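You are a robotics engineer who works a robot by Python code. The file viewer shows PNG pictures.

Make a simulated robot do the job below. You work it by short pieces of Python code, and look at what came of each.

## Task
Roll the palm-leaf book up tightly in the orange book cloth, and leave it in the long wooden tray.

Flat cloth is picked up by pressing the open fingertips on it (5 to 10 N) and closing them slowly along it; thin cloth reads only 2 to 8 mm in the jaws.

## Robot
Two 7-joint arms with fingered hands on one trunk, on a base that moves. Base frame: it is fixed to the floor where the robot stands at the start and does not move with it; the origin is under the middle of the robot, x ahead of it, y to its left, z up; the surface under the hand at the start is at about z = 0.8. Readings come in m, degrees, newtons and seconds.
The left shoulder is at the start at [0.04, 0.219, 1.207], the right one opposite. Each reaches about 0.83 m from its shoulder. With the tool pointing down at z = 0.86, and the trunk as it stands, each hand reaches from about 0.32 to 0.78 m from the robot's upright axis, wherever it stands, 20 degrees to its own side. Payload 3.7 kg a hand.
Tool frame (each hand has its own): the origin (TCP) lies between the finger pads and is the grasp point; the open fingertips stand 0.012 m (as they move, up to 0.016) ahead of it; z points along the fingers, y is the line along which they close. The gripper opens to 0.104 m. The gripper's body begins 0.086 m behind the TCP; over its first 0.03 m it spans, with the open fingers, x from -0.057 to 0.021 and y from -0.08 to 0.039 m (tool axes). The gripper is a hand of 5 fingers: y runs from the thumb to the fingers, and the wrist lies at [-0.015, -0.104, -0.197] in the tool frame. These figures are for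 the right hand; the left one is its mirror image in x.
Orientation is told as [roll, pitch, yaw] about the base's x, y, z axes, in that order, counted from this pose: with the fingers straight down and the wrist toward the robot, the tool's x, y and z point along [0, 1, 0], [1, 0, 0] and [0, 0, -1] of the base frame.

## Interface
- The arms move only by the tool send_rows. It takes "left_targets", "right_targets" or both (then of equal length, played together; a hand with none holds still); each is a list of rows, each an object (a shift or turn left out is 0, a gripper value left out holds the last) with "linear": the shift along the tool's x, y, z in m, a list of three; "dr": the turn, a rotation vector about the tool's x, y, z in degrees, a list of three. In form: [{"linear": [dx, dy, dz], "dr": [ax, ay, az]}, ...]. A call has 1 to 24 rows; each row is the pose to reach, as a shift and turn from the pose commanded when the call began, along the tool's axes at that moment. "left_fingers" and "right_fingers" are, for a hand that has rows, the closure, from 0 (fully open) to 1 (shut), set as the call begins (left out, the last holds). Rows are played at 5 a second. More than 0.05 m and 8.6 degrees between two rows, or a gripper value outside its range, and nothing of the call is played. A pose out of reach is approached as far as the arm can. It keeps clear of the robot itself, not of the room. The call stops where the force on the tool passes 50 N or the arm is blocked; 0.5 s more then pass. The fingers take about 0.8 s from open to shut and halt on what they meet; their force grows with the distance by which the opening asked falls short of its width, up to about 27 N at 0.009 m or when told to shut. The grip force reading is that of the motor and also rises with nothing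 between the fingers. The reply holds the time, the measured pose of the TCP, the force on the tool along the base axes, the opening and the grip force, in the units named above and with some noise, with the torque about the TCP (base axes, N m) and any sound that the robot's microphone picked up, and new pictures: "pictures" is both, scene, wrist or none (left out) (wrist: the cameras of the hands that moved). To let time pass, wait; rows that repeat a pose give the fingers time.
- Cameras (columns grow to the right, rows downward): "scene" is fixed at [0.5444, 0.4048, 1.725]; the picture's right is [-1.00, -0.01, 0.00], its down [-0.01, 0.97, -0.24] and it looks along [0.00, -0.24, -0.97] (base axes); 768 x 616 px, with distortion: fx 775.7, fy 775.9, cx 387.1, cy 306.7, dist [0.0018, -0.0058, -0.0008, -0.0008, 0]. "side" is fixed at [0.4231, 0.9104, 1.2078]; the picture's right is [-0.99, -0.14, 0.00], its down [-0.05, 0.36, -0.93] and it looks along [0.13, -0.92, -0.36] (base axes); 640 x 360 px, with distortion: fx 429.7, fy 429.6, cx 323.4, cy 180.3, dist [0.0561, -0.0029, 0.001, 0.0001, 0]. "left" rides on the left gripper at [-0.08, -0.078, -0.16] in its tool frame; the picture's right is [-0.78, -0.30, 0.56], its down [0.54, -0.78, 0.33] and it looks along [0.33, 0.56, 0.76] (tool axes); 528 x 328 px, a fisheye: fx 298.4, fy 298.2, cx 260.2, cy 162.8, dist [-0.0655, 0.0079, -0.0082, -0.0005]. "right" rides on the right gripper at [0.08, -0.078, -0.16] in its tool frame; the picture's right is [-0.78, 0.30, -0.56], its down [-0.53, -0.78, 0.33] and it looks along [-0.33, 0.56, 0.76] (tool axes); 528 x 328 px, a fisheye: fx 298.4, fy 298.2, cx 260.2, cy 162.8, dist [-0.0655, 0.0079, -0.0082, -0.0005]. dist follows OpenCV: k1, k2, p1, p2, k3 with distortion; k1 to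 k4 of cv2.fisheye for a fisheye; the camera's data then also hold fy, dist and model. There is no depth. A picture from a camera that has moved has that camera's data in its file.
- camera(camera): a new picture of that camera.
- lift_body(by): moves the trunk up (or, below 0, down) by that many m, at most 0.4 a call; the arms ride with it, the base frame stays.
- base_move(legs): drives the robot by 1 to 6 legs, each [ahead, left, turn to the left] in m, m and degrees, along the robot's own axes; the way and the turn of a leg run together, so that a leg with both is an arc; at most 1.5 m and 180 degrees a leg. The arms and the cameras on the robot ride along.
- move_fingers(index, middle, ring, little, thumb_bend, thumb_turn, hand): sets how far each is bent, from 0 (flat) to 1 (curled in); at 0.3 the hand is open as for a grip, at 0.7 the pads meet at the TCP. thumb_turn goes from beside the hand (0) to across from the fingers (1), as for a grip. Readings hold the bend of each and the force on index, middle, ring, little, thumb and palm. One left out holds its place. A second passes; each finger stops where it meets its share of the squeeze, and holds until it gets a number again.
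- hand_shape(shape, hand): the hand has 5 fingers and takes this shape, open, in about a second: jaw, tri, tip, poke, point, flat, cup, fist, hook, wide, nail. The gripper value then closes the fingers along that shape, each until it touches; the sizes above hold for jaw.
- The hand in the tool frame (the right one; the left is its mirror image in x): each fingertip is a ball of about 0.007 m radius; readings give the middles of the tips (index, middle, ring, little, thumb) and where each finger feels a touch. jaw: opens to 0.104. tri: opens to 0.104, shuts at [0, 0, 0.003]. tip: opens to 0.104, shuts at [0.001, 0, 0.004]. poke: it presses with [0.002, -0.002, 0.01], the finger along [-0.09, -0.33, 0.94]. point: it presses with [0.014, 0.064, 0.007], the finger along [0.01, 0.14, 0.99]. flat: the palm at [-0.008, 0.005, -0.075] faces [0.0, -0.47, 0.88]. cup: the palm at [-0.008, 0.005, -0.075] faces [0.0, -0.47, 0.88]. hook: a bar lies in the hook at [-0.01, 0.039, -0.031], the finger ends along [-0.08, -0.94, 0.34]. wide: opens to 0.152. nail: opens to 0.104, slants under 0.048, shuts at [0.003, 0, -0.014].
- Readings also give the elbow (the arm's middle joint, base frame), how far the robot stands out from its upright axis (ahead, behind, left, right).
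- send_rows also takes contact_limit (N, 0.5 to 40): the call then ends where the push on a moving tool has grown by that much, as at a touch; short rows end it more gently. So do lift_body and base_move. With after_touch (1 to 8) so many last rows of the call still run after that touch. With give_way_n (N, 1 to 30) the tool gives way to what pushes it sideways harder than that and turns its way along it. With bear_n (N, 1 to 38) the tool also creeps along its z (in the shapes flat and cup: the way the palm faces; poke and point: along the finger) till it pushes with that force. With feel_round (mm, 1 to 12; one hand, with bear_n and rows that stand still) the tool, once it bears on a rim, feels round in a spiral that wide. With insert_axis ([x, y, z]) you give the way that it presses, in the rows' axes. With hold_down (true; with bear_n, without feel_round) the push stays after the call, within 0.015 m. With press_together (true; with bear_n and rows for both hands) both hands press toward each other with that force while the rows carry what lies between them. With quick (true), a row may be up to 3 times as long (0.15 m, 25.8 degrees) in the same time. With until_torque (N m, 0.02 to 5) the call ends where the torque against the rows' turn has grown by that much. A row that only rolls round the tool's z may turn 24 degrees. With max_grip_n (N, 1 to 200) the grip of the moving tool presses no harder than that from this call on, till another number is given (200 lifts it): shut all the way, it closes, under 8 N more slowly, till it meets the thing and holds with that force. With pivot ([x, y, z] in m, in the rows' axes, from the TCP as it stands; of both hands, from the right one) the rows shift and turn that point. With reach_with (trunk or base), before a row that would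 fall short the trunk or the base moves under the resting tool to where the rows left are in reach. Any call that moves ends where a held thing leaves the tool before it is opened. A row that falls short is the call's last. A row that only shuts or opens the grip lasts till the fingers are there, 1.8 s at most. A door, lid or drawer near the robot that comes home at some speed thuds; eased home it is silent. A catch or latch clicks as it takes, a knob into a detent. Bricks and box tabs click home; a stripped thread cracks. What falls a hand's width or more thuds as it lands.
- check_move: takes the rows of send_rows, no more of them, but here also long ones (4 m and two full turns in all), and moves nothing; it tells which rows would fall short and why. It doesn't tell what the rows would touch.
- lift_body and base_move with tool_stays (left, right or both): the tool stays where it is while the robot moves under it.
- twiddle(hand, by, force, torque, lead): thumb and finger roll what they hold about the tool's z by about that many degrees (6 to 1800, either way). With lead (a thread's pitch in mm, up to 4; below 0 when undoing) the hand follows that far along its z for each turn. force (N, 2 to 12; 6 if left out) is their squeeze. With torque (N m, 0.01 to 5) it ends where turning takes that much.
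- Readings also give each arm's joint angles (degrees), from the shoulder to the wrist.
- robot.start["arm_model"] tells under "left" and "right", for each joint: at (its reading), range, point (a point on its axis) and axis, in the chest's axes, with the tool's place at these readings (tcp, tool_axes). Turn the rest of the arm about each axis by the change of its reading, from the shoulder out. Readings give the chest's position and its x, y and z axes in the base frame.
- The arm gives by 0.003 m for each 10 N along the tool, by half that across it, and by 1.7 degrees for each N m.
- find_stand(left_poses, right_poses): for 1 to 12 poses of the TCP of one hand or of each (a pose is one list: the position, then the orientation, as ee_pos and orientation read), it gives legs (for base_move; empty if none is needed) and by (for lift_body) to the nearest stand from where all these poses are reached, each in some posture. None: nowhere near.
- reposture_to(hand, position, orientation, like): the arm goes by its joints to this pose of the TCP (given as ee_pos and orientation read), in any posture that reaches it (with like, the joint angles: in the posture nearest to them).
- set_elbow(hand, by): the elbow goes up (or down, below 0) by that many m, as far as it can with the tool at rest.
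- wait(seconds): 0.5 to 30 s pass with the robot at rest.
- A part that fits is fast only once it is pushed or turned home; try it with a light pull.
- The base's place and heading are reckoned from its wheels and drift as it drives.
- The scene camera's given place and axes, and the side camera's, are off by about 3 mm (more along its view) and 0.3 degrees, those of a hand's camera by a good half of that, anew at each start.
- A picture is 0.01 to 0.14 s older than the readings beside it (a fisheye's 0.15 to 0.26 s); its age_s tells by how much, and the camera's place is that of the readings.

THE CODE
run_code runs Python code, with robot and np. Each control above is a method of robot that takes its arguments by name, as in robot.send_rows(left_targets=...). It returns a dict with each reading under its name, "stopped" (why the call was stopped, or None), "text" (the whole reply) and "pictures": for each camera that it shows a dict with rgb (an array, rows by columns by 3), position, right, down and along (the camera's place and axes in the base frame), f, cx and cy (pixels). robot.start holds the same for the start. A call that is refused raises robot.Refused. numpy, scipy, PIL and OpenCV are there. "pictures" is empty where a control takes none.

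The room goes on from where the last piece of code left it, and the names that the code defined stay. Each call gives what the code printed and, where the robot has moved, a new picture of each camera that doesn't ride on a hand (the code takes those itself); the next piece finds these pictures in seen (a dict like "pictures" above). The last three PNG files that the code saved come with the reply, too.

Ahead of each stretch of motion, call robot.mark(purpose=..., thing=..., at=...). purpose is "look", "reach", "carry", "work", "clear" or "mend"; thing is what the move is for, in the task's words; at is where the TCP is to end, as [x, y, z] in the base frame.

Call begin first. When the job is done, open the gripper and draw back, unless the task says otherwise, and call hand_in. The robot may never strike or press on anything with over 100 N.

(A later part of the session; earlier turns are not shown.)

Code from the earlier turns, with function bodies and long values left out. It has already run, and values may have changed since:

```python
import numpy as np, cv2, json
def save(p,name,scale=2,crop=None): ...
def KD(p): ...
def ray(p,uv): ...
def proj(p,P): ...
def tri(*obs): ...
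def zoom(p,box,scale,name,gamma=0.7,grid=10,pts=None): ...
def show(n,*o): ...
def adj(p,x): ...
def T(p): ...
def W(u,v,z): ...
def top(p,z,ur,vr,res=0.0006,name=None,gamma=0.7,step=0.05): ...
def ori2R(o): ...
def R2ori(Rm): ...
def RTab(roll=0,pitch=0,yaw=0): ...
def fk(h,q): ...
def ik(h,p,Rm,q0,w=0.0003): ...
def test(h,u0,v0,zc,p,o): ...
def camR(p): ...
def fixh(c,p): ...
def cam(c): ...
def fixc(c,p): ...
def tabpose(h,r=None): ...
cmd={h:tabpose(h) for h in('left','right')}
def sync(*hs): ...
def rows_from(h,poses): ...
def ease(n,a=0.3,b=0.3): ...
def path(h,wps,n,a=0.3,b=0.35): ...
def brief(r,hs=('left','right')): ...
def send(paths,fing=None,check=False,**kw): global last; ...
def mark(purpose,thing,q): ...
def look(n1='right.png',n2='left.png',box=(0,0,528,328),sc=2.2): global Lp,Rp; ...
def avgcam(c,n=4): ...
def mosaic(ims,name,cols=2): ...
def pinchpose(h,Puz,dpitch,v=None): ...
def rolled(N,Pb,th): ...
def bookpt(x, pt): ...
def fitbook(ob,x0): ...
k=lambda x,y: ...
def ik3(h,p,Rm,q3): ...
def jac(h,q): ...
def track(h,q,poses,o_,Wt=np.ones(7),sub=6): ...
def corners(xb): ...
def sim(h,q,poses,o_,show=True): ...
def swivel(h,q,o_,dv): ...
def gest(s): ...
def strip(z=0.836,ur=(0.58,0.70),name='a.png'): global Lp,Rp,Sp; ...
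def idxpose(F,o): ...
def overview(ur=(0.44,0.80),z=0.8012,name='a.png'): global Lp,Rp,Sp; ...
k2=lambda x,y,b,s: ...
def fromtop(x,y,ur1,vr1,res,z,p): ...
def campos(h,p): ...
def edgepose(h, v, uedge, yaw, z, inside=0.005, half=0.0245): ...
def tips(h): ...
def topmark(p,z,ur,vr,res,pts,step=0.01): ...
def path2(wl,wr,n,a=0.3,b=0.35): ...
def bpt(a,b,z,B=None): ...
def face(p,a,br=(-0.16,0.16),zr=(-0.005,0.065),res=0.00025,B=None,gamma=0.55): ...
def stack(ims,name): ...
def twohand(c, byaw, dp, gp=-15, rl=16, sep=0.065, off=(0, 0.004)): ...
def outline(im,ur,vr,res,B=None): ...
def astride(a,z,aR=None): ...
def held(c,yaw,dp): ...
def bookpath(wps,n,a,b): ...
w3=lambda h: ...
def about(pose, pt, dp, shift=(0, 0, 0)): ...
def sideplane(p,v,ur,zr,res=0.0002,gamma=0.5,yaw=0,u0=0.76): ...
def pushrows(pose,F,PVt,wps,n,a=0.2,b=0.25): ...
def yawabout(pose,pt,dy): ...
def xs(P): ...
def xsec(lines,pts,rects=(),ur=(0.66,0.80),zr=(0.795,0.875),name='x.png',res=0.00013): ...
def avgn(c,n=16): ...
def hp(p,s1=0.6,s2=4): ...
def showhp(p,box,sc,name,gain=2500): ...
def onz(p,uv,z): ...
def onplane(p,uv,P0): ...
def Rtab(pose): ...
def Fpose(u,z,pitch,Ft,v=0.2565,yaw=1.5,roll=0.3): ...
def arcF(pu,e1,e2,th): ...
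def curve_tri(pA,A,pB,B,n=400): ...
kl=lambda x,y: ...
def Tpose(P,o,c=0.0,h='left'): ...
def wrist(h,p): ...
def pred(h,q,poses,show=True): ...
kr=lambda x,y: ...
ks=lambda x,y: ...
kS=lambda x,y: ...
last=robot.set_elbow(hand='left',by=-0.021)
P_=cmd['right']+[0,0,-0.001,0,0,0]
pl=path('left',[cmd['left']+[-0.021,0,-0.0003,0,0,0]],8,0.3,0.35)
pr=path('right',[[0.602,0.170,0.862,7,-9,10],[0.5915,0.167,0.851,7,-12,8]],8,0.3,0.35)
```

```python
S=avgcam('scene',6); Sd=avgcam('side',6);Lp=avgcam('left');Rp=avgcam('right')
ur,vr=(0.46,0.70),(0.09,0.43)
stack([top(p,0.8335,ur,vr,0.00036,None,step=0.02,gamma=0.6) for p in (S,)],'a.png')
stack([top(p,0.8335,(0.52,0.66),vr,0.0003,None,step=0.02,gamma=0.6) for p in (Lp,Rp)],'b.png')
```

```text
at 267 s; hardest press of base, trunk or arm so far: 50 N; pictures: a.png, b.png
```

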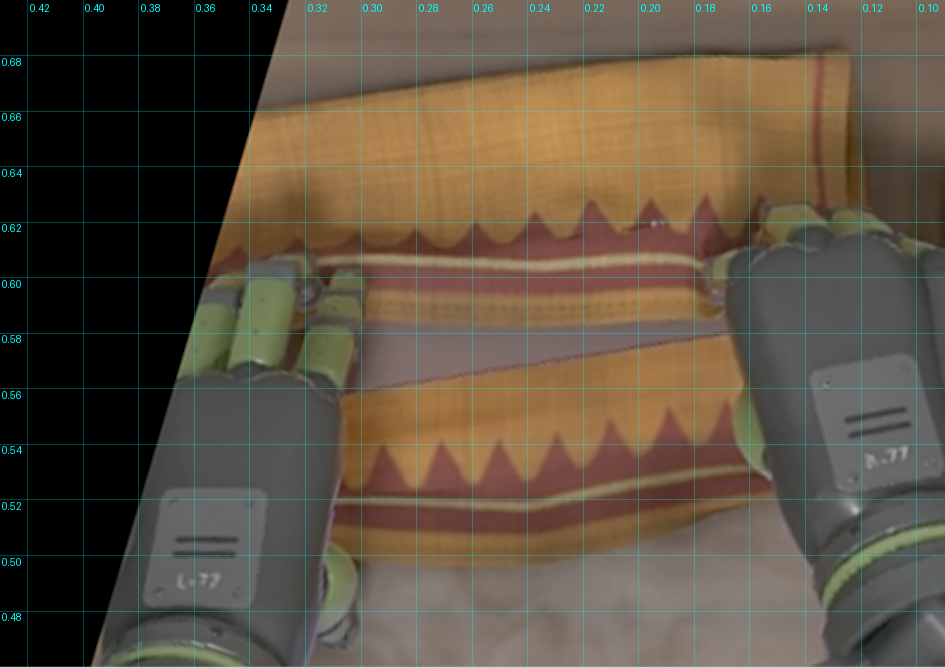

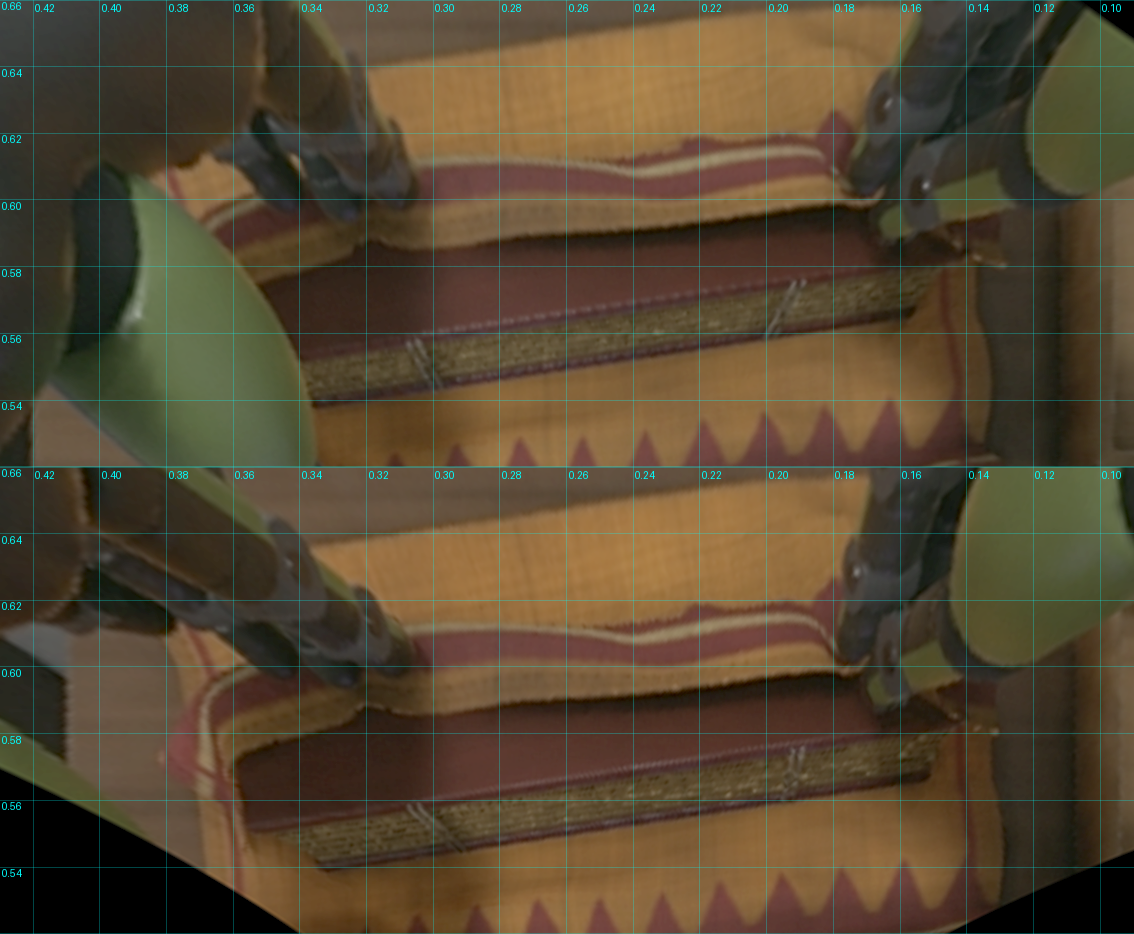

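```python
def Ftool(c): return (0.002,0.0075+0.052*(1-c),0.004)
LB=Fpose(0.5975,0.8452,-20,Ftool(0.62),v=0.3135,yaw=1,roll=-9);print(LB, LB[:3]+ori2R(LB[3:])@np.array([0,-0.0275,0.003]),campos('left',LB),campos('right',cmd['right']))
c_=cmd['left'].copy()
pl=path('left',[c_+[0.004,0,0.011,0,-1,0],LB+[-0.008,0,0.016,0,6,0],LB+[-0.001,0,0.007,0,1,0],LB],11,0.25,0.4)
pred('left',np.array(last['left_joint angles']),pl[[3,7,10]])
send({'left':pl},check=True)
```

```text
[  0.5705   0.3117   0.8399  -9.     -20.       1.    ] [0.5456 0.3108 0.8277] [0.4398 0.2554 0.9735] [0.4729 0.2108 0.9997]
l [ 0.547  0.312  0.857 -7.274 -5.538  0.507] q [  4.  21. -18. 124.   9. -78.  30.] el [0.19  0.477 0.914] wr [0.425 0.351 1.039] cam [0.454 0.253 1.017]
l [  0.569   0.312   0.849  -9.    -18.265   1.   ] q [ -3.  20. -17. 122.   1. -58.  31.] el [0.155 0.475 0.911] wr [0.409 0.355 0.999] cam [0.442 0.255 0.987]
l [  0.57    0.312   0.84   -9.    -20.      1.   ] q [ -5.  20. -17. 120.  -1. -54.  32.] el [0.147 0.472 0.911] wr [0.406 0.354 0.985] cam [0.44  0.255 0.973]
left max step 0.0066667185937128726 3.474970664560176
every row is in reach
left fingertips at the last pose, as now bent (base frame): [[0.507, 0.48, 0.858], [0.502, 0.496, 0.855], [0.498, 0.512, 0.856], [0.484, 0.527, 0.87], [0.399, 0.449, 0.817]]
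at 267 s; hardest press of base, trunk or arm so far: 50 N; pictures: scene, side
```

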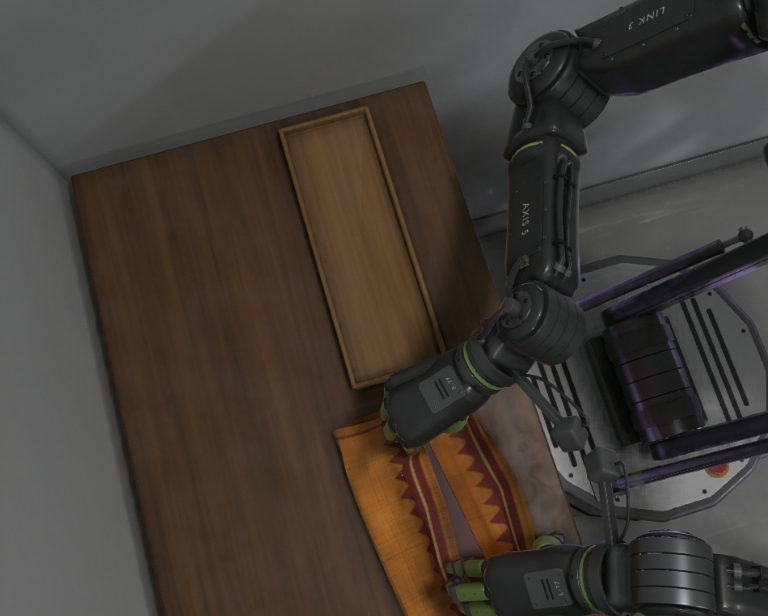

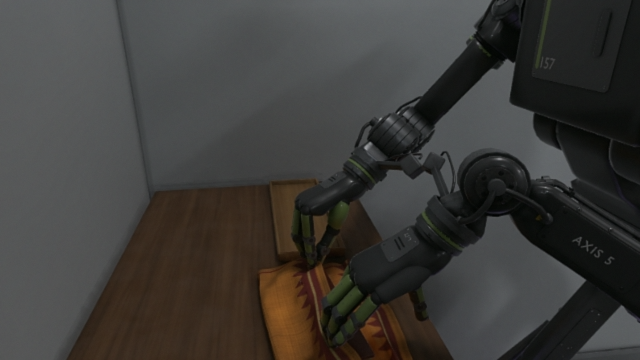

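```python
mark('mend','palm-leaf book',LB)
up_=c_+[0.002,0,0.012,0,-1,0]
r=send({'left':np.array([c_*0.5+up_*0.5,up_])})
pl=path('left',[LB+[-0.010,0,0.017,0,7,0],LB+[-0.001,0,0.008,0,1,0],LB],9,0.2,0.4)
r=send({'left':pl},{'left':0.62})
print(tips('left'))
zoom(cam('side'),(240,240,420,360),6,'c.png',0.5)
look()
```

```text
t 268.1 stopped None
left pose [ 0.537   0.3126  0.8575 -6.3    -0.8     0.2   ] F [ 0.3 -0.5 -0.1] w 0.0989 gf 0.2 ff [0.0, 0.0, 0.0, 0.1, 0.1, 0.0] 
   q [5.5, 20.7, -18.0, 125.3, 10.8, -85.9, 30.3] elbow [0.202 0.479 0.913]
["left joints allow a turn about the tool's z of: [230.0, -60.0]", 'hardest press of base, trunk or arm so far: 50 N', 'stops so far: 1']
t 270.2 stopped None
left pose [  0.5713   0.3115   0.8382  -9.     -19.6      1.    ] F [-0.5  0.8  0.7] w 0.0393 gf 0.1 ff [0.1, 0.0, 0.0, 0.0, 0.2, 0.1] 
   q [-4.5, 20.7, -17.8, 120.9, -1.5, -54.9, 33.3] elbow [0.154 0.477 0.909]
["left joints allow a turn about the tool's z of: [300.0, -40.0]", 'hardest press of base, trunk or arm so far: 50 N', 'stops so far: 1']
[[0.5984 0.3043 0.8444]
 [0.5976 0.3222 0.8415]
 [0.5981 0.3387 0.8433]
 [0.598  0.3562 0.8529]
 [0.5458 0.3102 0.826 ]]
at 271 s; hardest press of base, trunk or arm so far: 50 N; pictures: scene, side, c.png, right.png, left.png
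```

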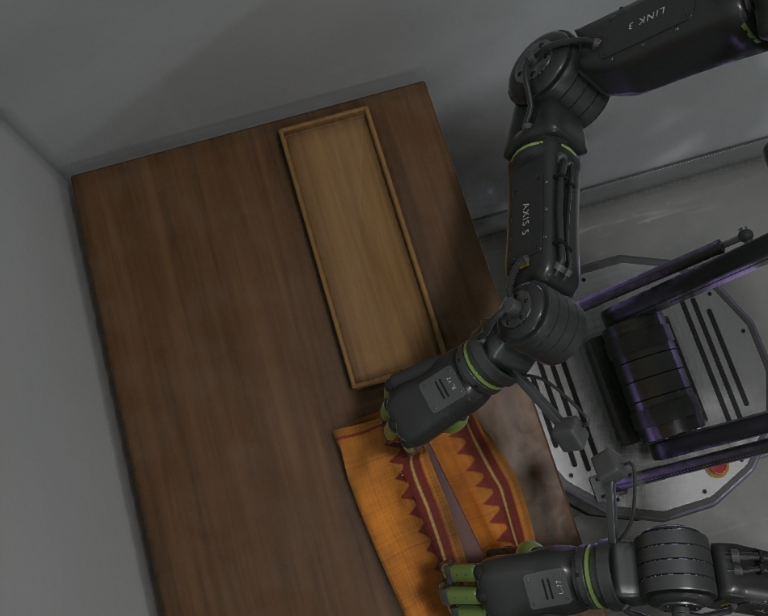

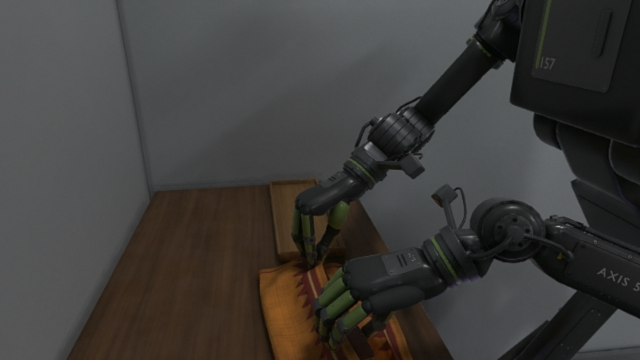

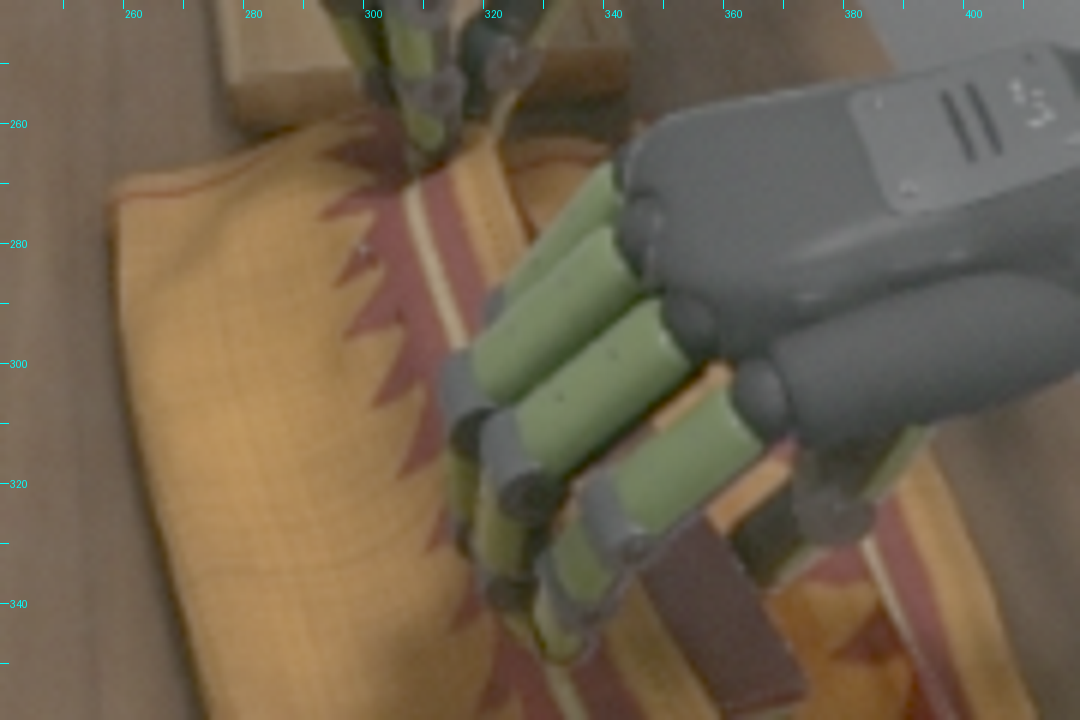

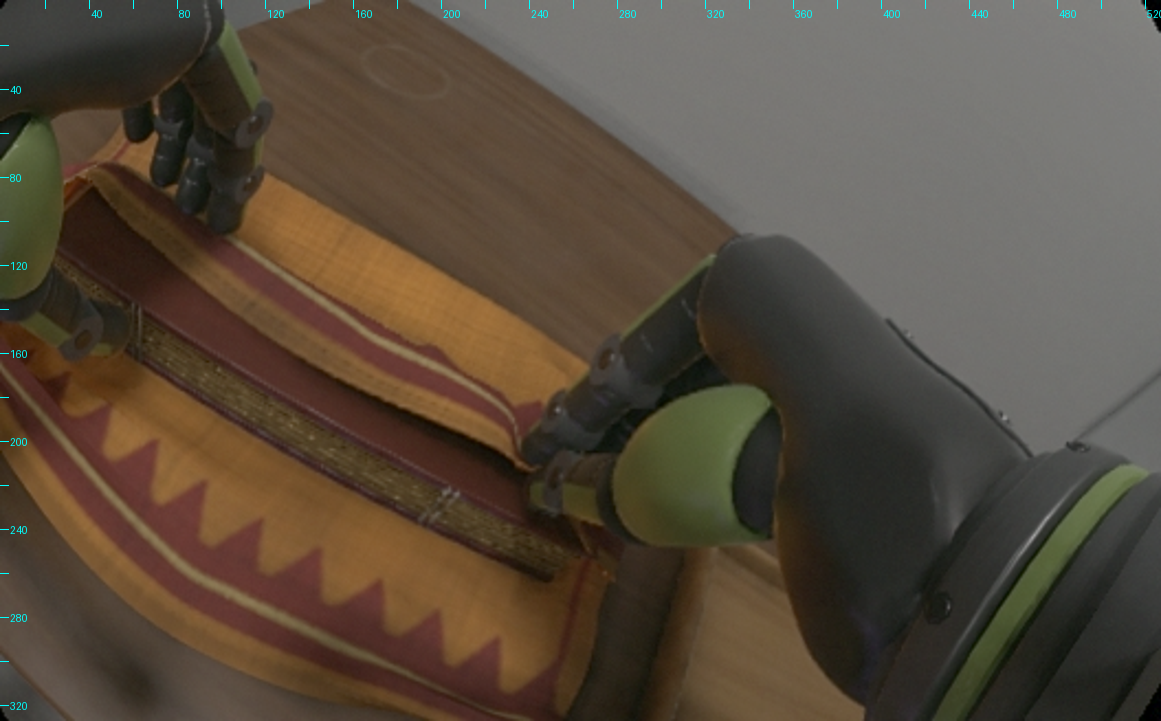

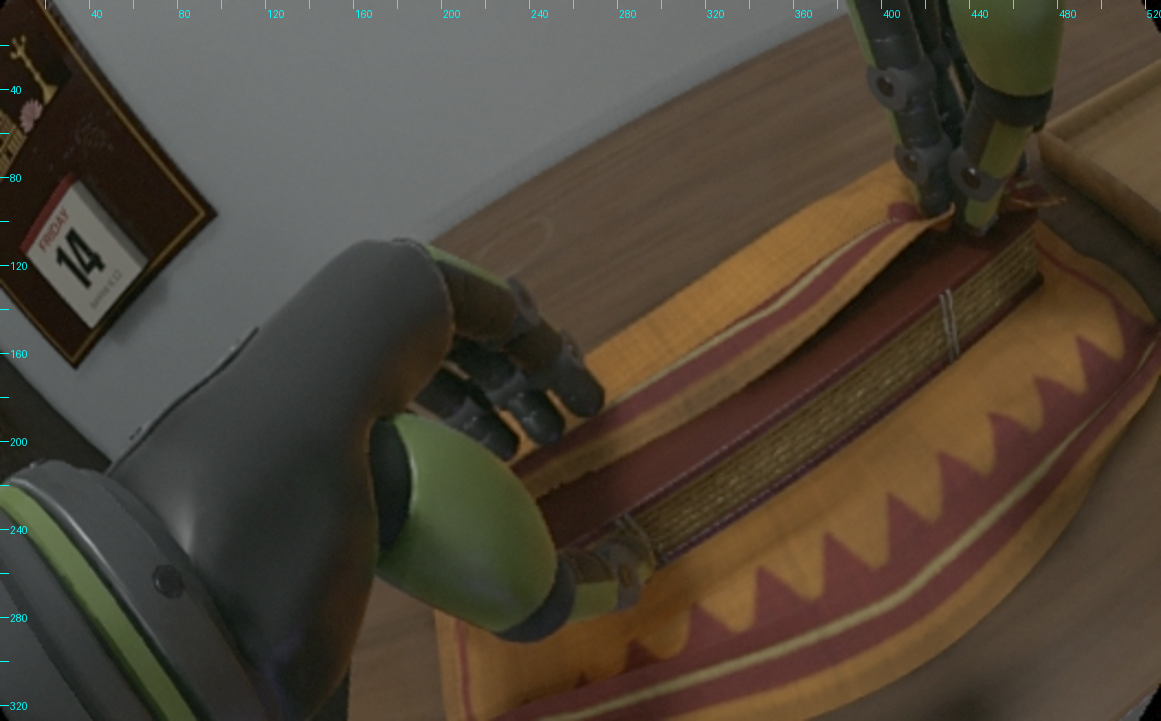

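```python
sync('left');c_=cmd['left'].copy()
rows=np.array([c_+[0.0005,0,0.002,0,0,0],c_+[0.002,0,0.0028,0,0,0]]+[c_+[d,0,0.0028,0,0,0] for d in (0.005,0.009,0.013,0.0155,0.016)])
mark('mend','palm-leaf book',rows[-1])
r=send({'left':rows},{'left':0.77},max_grip_n=6)
print(tips('left'))
S=avgcam('scene',4);look()
top(S,0.8335,(0.46,0.70),(0.09,0.43),0.00036,'a.png',step=0.02,gamma=0.6)
```

```text
t 272.4 stopped None
left pose [  0.5879   0.3107   0.8421  -8.8    -19.8      1.    ] F [0.3 0.1 1.5] w 0.0243 gf 4.0 ff [0.0, 0.0, 1.1, 0.0, 0.3, 0.1] 
   q [-1.3, 20.4, -18.0, 118.7, -0.2, -55.6, 32.6] elbow [0.167 0.475 0.914]
["left joints allow a turn about the tool's z of: [290.0, -40.0]", 'hardest press of base, trunk or arm so far: 50 N', 'stops so far: 1']
[[0.6034 0.3041 0.8452]
 [0.605  0.3219 0.8425]
 [0.6037 0.3372 0.8422]
 [0.6005 0.3537 0.8537]
 [0.5742 0.3108 0.8358]]
at 273 s; hardest press of base, trunk or arm so far: 50 N; pictures: scene, side, right.png, left.png, a.png
```

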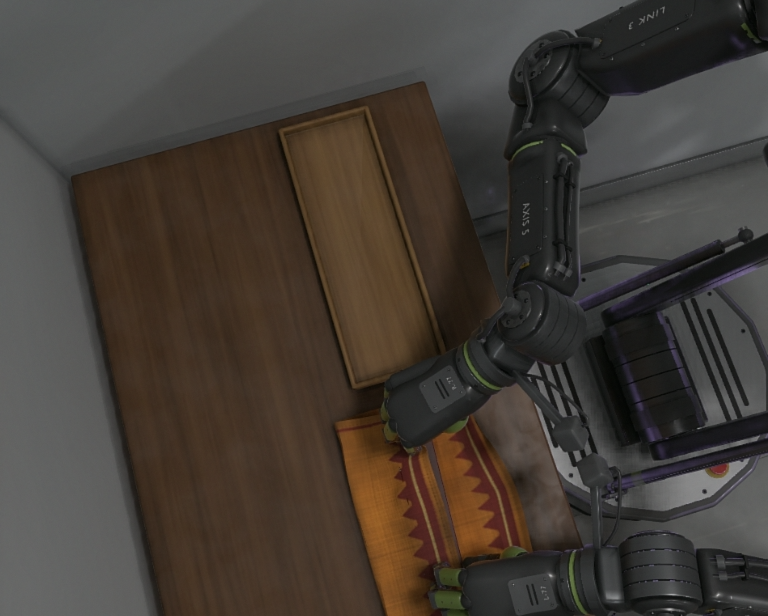

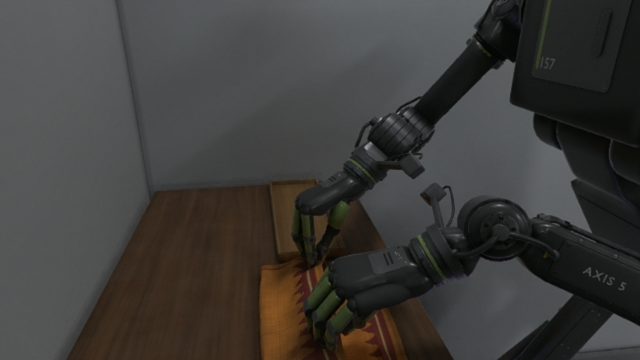

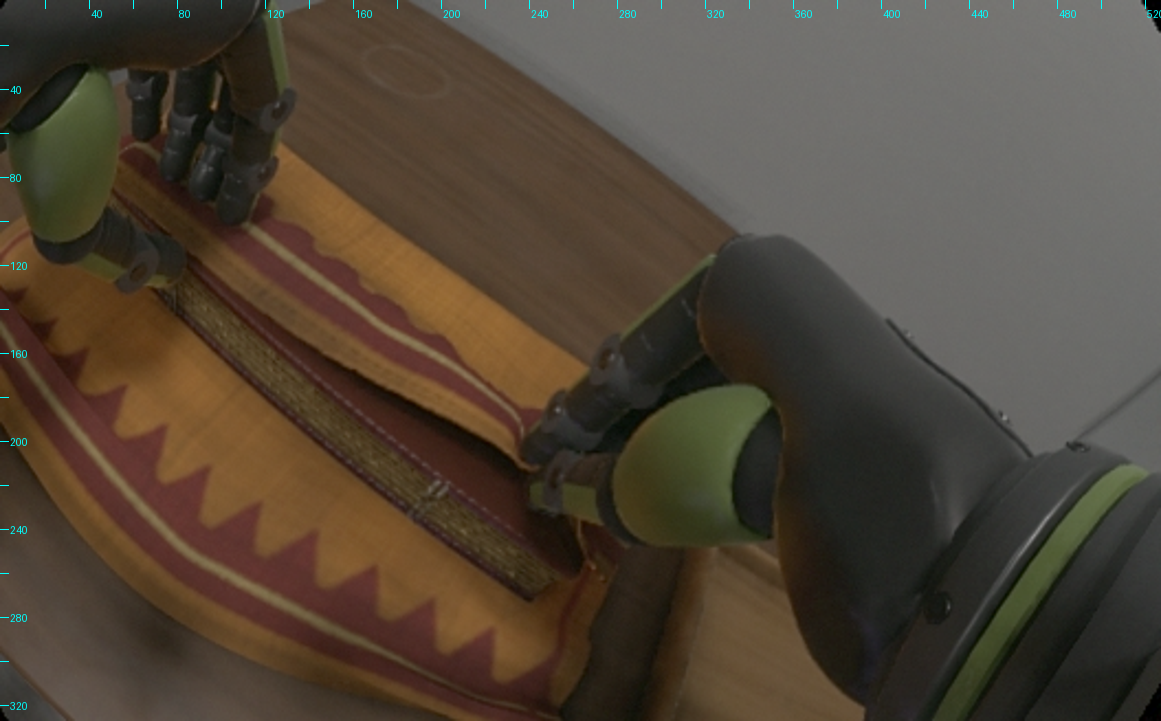

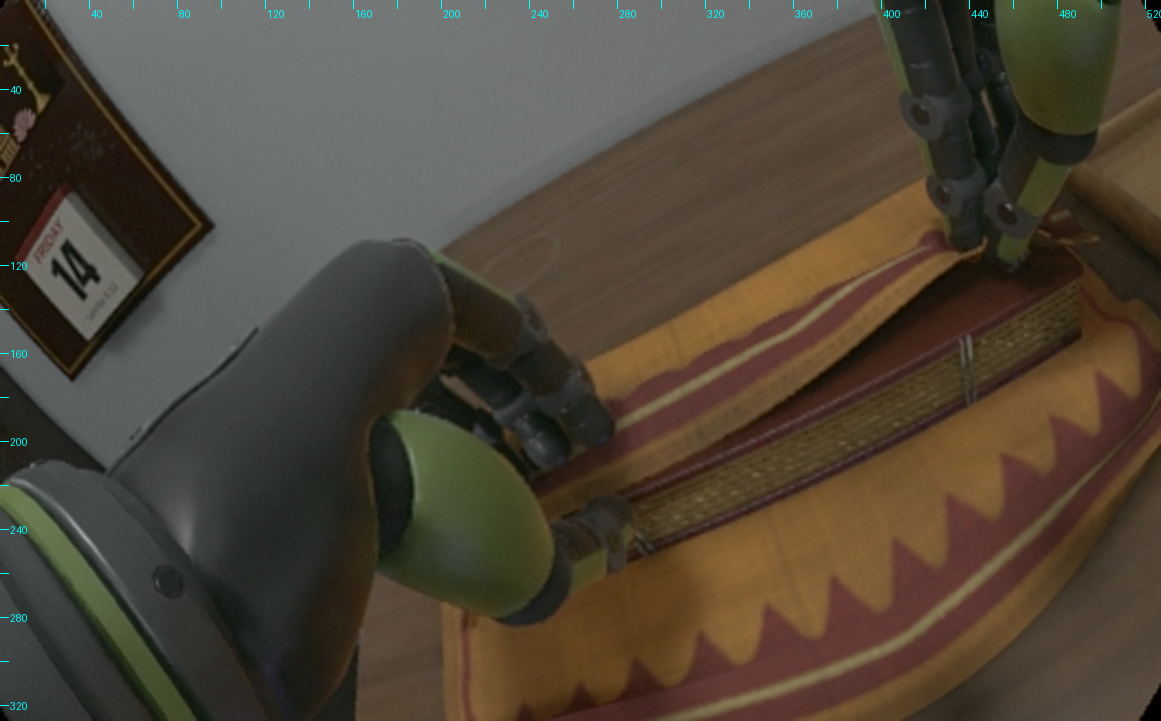

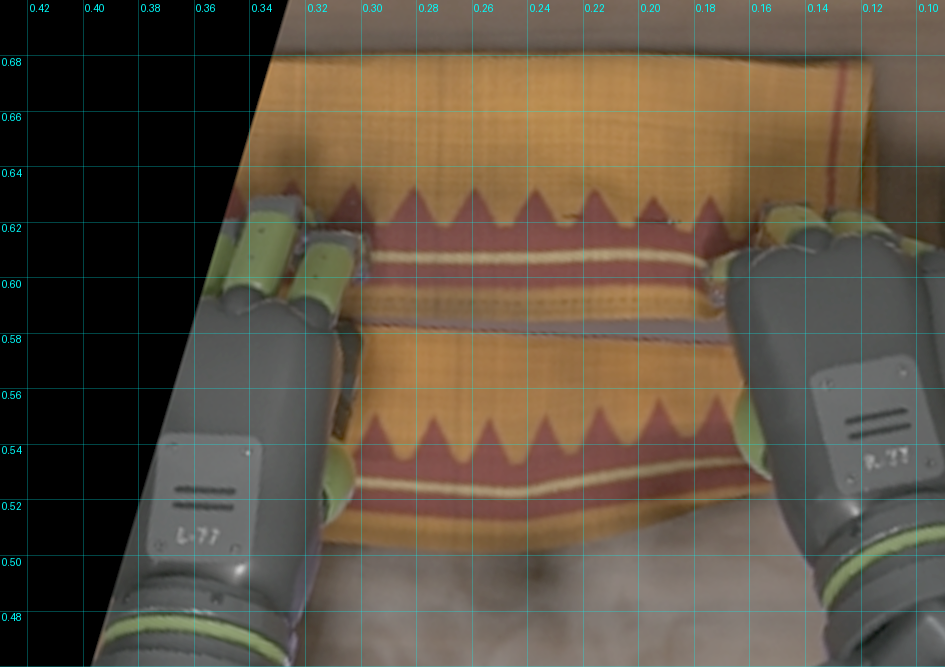

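```python
sync('left','right');cl,cr_=cmd['left'].copy(),cmd['right'].copy()
C0=np.array([0.6015,0.2500,0.8175]);BY=-2.7
G=twohand(C0,BY,0,-6,12,0.071,(0.0005,0.0105));print(G,{h:campos(h,G[h]) for h in G})
for h in G: print(h,np.round([G[h][:3]+ori2R(G[h][3:])@np.array([x*(1 if h=='left' else -1),y,z]) for x,y,z in ((-0.0055,0.0375,0.004),(0.0103,0.0375,0.0045),(0.027,0.037,0.001),(0,-0.038,0.003))],4))
mark('clear','hem of the orange book cloth',cr_+[-0.006,0,0.012,0,0,0])
pl=path('left',[cl+[-0.001,0,0.007,0,1,0],cl+[0.002,0.003,0.017,-1,5,-1]],5,0.3,0.3)
pr=path('right',[cr_+[-0.004,0,-0.002,0,0,0],cr_+[-0.009,0.001,0.001,0,0,0],cr_+[-0.006,0.003,0.013,1,2,-2]],5,0.3,0.3)
r=send({'left':pl,'right':pr},{'right':0.84},max_grip_n=9)
look()
```

```text
{'left': array([  0.6053,   0.3209,   0.828 , -12.0642,  -5.8684,  -1.4481]), 'right': array([ 0.5987,  0.1791,  0.828 , 12.0642, -5.8684, -3.9519])} {'left': array([0.5089, 0.2785, 0.9923]), 'right': array([0.5067, 0.2303, 0.9923])}
left [[0.6428 0.3137 0.8291]
 [0.6435 0.3291 0.8253]
 [0.6435 0.3461 0.8252]
 [0.5678 0.3212 0.8212]]
right [[0.6366 0.1827 0.8291]
 [0.6359 0.1673 0.8253]
 [0.6342 0.1503 0.8252]
 [0.5613 0.1823 0.8212]]
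t 273.4 stopped stopped in row 2 (left hand): the held thing left the tool; the commanded pose is now the measured one
left pose [  0.5855   0.3121   0.8438  -8.8    -19.5      1.1   ] F [ 0.2 -0.4 -1. ] w 0.0242 gf 0.1 ff [0.0, 0.0, 0.0, 0.0, 0.0, 0.1] 
   q [-1.4, 20.5, -17.9, 119.0, 0.1, -56.1, 32.6] elbow [0.167 0.475 0.914]
right pose [  0.5895   0.1661   0.8504   7.1    -11.7      8.2   ] F [-0.3 -0.4  0.9] w 0.0165 gf 0.0 ff [0.1, 0.0, 0.1, 0.1, 0.3, 0.0] 
   q [33.6, 18.1, -61.5, 106.6, 1.2, -72.9, 60.7] elbow [ 0.328 -0.151  0.958]
["left joints allow a turn about the tool's z of: [290.0, -40.0]", "right joints allow a turn about the tool's z of: [70.0, -230.0]", 'hardest press of base, trunk or arm so far: 50 N', 'stops so far: 1', 'stopped in row 2 (left hand): the held thing left the tool; the commanded pose is now the measured one']
at 274 s; hardest press of base, trunk or arm so far: 50 N; pictures: scene, side, right.png, left.png
```

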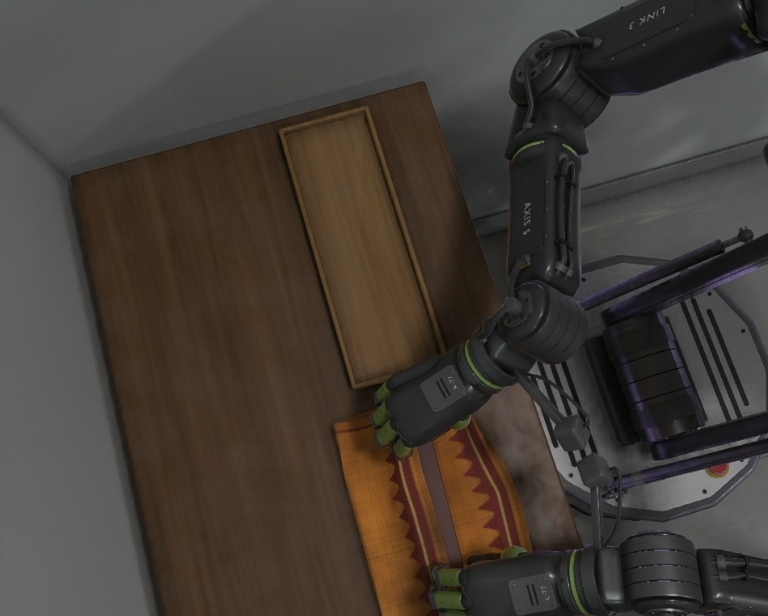

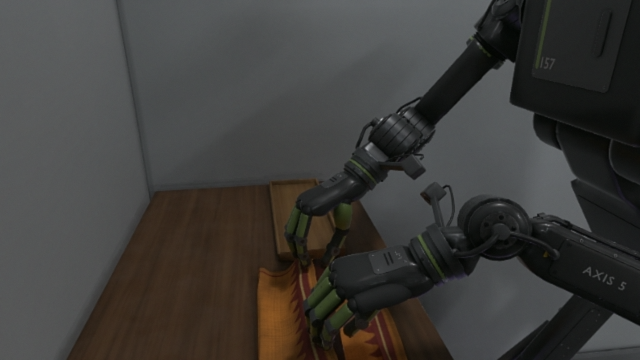

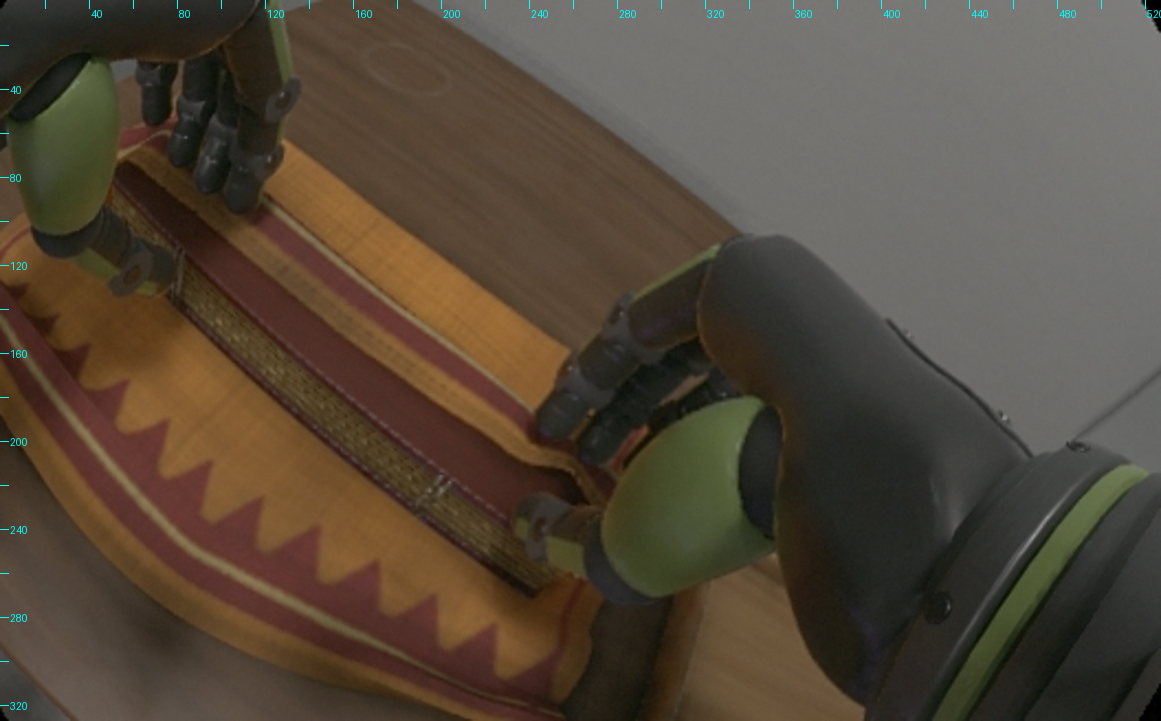

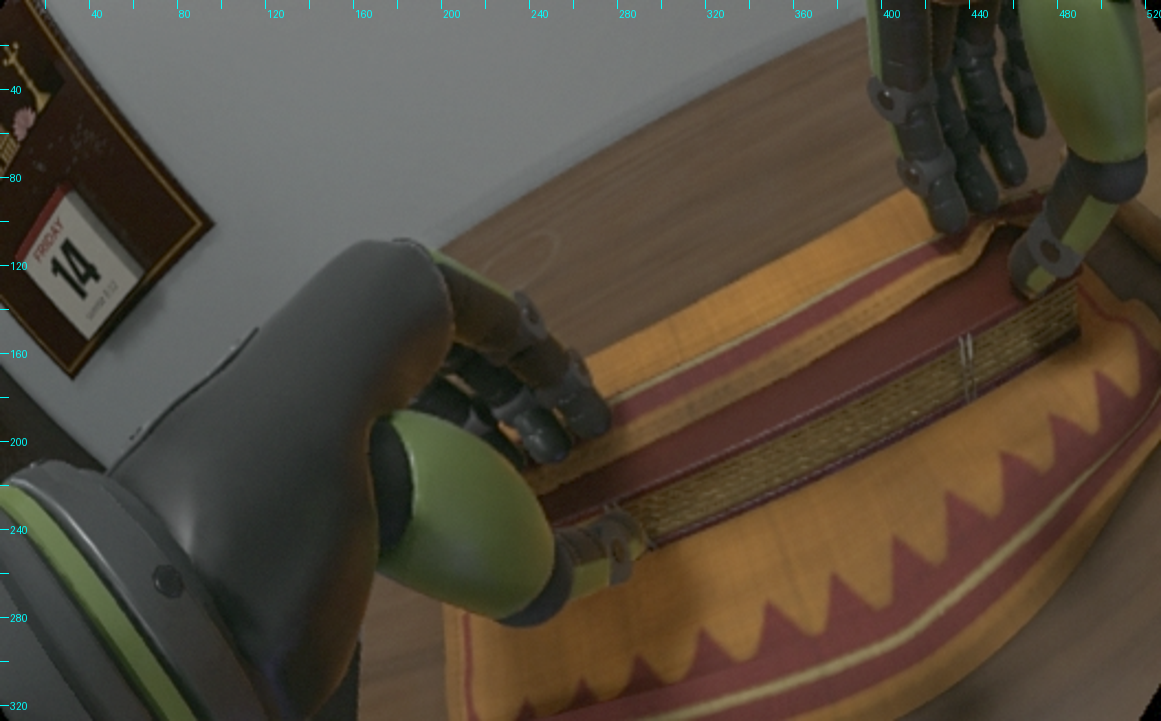

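```python
sync('left','right');cl,cr_=cmd['left'].copy(),cmd['right'].copy()
G=twohand(C0,BY,0,-6,12,0.071,(0.0015,0.0105))
mark('reach','palm-leaf book in the orange cloth',G['left'])
r=send({'left':np.array([cl+[0,0,0.006,0,1,0],cl+[0.002,0.002,0.014,-0.5,4,-0.5]]),'right':np.array([cr_+[-0.002,0,0.003,0,0,0],cr_+[-0.001,0.002,0.011,1,1,-2]])})
pl=path('left',[G['left']+[0,0,0.030,0,0,0],G['left']],9,0.2,0.4)
pr=path('right',[G['right']+[0,-0.002,0.032,0,0,2],G['right']],9,0.2,0.4)
if not r['stopped']:
    r=send({'left':pl,'right':pr},{'left':0.38,'right':0.38})
    print(tips('left'),tips('right'))
S=avgcam('scene',4);look()
top(S,0.8335,(0.46,0.70),(0.09,0.43),0.00036,'a.png',step=0.02,gamma=0.6)
```

```text
t 274.6 stopped None
left pose [  0.5885   0.3122   0.8569  -9.4    -16.       0.7   ] F [ 0.2  0.4 -0.4] w 0.024 gf 0.0 ff [0.0, 0.0, 0.0, 0.0, 0.1, 0.1] 
   q [2.4, 21.6, -17.5, 120.2, 5.5, -63.1, 31.5] elbow [0.189 0.48  0.913]
right pose [  0.5873   0.1693   0.8615   8.1    -10.7      6.3   ] F [ 1.1 -0.2 -0.1] w 0.0169 gf 0.0 ff [0.0, 0.0, 0.0, 0.1, 0.0, 0.0] 
   q [34.1, 17.0, -60.4, 107.7, 2.2, -76.4, 61.2] elbow [ 0.33  -0.146  0.96 ]
["left joints allow a turn about the tool's z of: [240.0, -50.0]", "right joints allow a turn about the tool's z of: [70.0, -230.0]", 'hardest press of base, trunk or arm so far: 50 N', 'stops so far: 1']
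t 276.8 stopped None
left pose [  0.608    0.3201   0.8275 -12.1     -6.3     -1.3   ] F [ 0.5  0.  -0.8] w 0.0638 gf 0.2 ff [0.0, 0.1, 0.0, 0.1, 0.1, 0.0] 
   q [9.5, 22.9, -17.0, 109.6, 18.8, -66.0, 27.2] elbow [0.222 0.488 0.922]
right pose [ 0.5993  0.179   0.8285 12.     -5.9    -3.7   ] F [-0.6 -0.1  0.1] w 0.0643 gf 0.0 ff [0.0, 0.0, 0.0, 0.1, 0.0, 0.1] 
   q [31.6, 11.4, -58.1, 98.9, -0.8, -76.3, 68.2] elbow [ 0.322 -0.116  0.943]
["left joints allow a turn about the tool's z of: [200.0, -80.0]", "right joints allow a turn about the tool's z of: [50.0, -70.0]", 'hardest press of base, trunk or arm so far: 50 N', 'stops so far: 1']
[[0.647  0.3124 0.8294]
 [0.6475 0.3295 0.8258]
 [0.6489 0.3454 0.8254]
 [0.6504 0.3634 0.8347]
 [0.5686 0.3204 0.8208]] [[0.6381 0.1832 0.8297]
 [0.6375 0.1667 0.8268]
 [0.6378 0.1492 0.8261]
 [0.6364 0.1325 0.8354]
 [0.559  0.1824 0.8219]]
at 277 s; hardest press of base, trunk or arm so far: 50 N; pictures: scene, side, right.png, left.png, a.png
```

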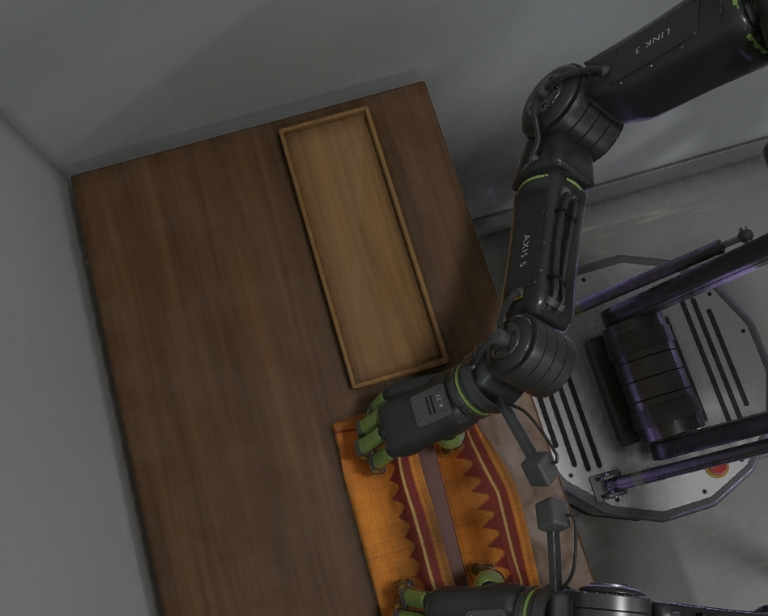

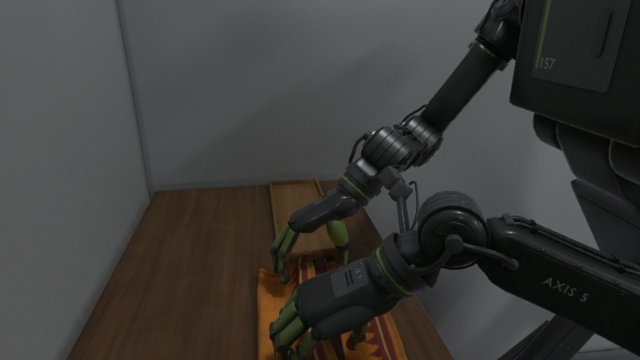

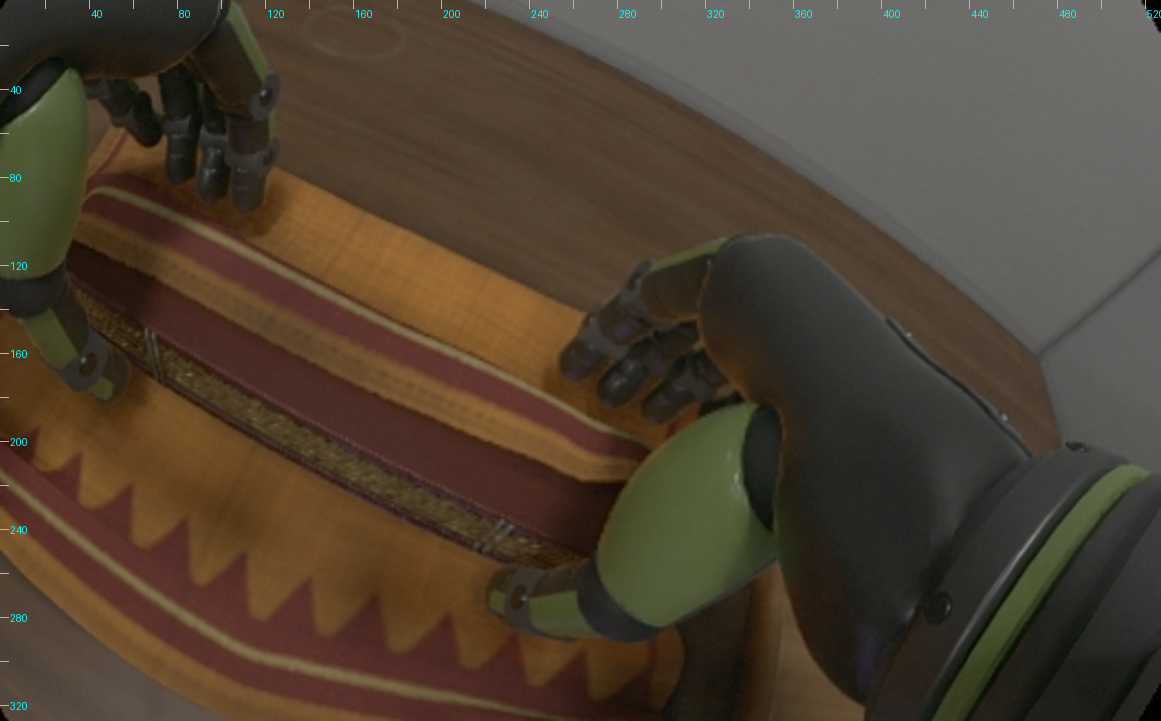

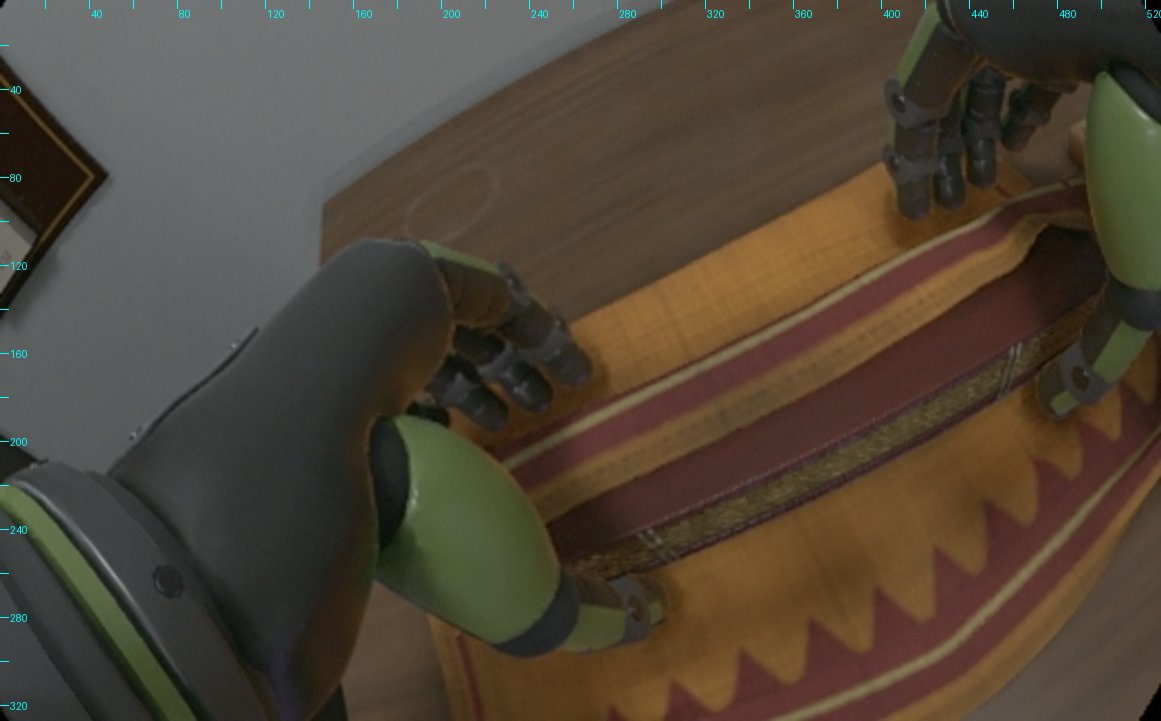

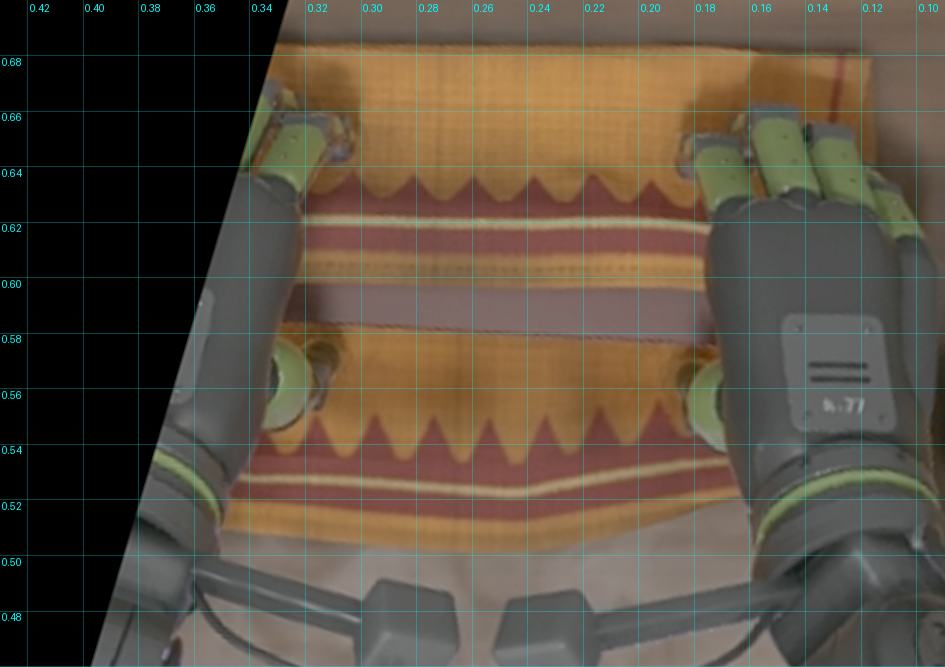

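```python
PLg=cmd['left']+[-0.001,0,-0.003,0,0,0];PRg=cmd['right']+[-0.0005,0,-0.0035,0,0,0]
r=send({'left':np.array([PLg]*4),'right':np.array([PRg]*4)},{'left':0.635,'right':0.635},max_grip_n=9)
print(tips('left'),tips('right'))
S=avgcam('scene',4);look()
top(S,0.8335,(0.46,0.70),(0.09,0.43),0.00036,'a.png',step=0.02,gamma=0.6)
```

```text
t 278.1 stopped None
left pose [  0.6072   0.3198   0.826  -12.2     -6.3     -1.5   ] F [ 0.9 -0.5  0.8] w 0.0415 gf 8.8 ff [0.2, 0.1, 0.3, 0.0, 9.4, 0.1] 
   q [9.3, 22.9, -17.1, 109.3, 18.8, -65.5, 26.9] elbow [0.221 0.489 0.921]
right pose [ 0.5972  0.1809  0.8254 12.1    -6.1    -3.6   ] F [ 0.6 -0.4  0.8] w 0.0412 gf 8.9 ff [0.2, 0.0, 0.2, 0.0, 9.1, 0.0] 
   q [31.4, 11.5, -58.2, 98.7, -0.8, -75.8, 68.1] elbow [ 0.323 -0.115  0.948]
["left joints allow a turn about the tool's z of: [200.0, -80.0]", "right joints allow a turn about the tool's z of: [50.0, -70.0]", 'hardest press of base, trunk or arm so far: 50 N', 'stops so far: 1']
[[0.6338 0.3125 0.826 ]
 [0.635  0.329  0.8225]
 [0.6353 0.3463 0.8221]
 [0.633  0.3635 0.831 ]
 [0.5775 0.3205 0.8204]] [[0.6231 0.1852 0.8255]
 [0.6233 0.1694 0.822 ]
 [0.6221 0.152  0.8216]
 [0.6182 0.1349 0.8306]
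 [0.5657 0.1836 0.8187]]
at 279 s; hardest press of base, trunk or arm so far: 50 N; pictures: scene, side, right.png, left.png, a.png
```

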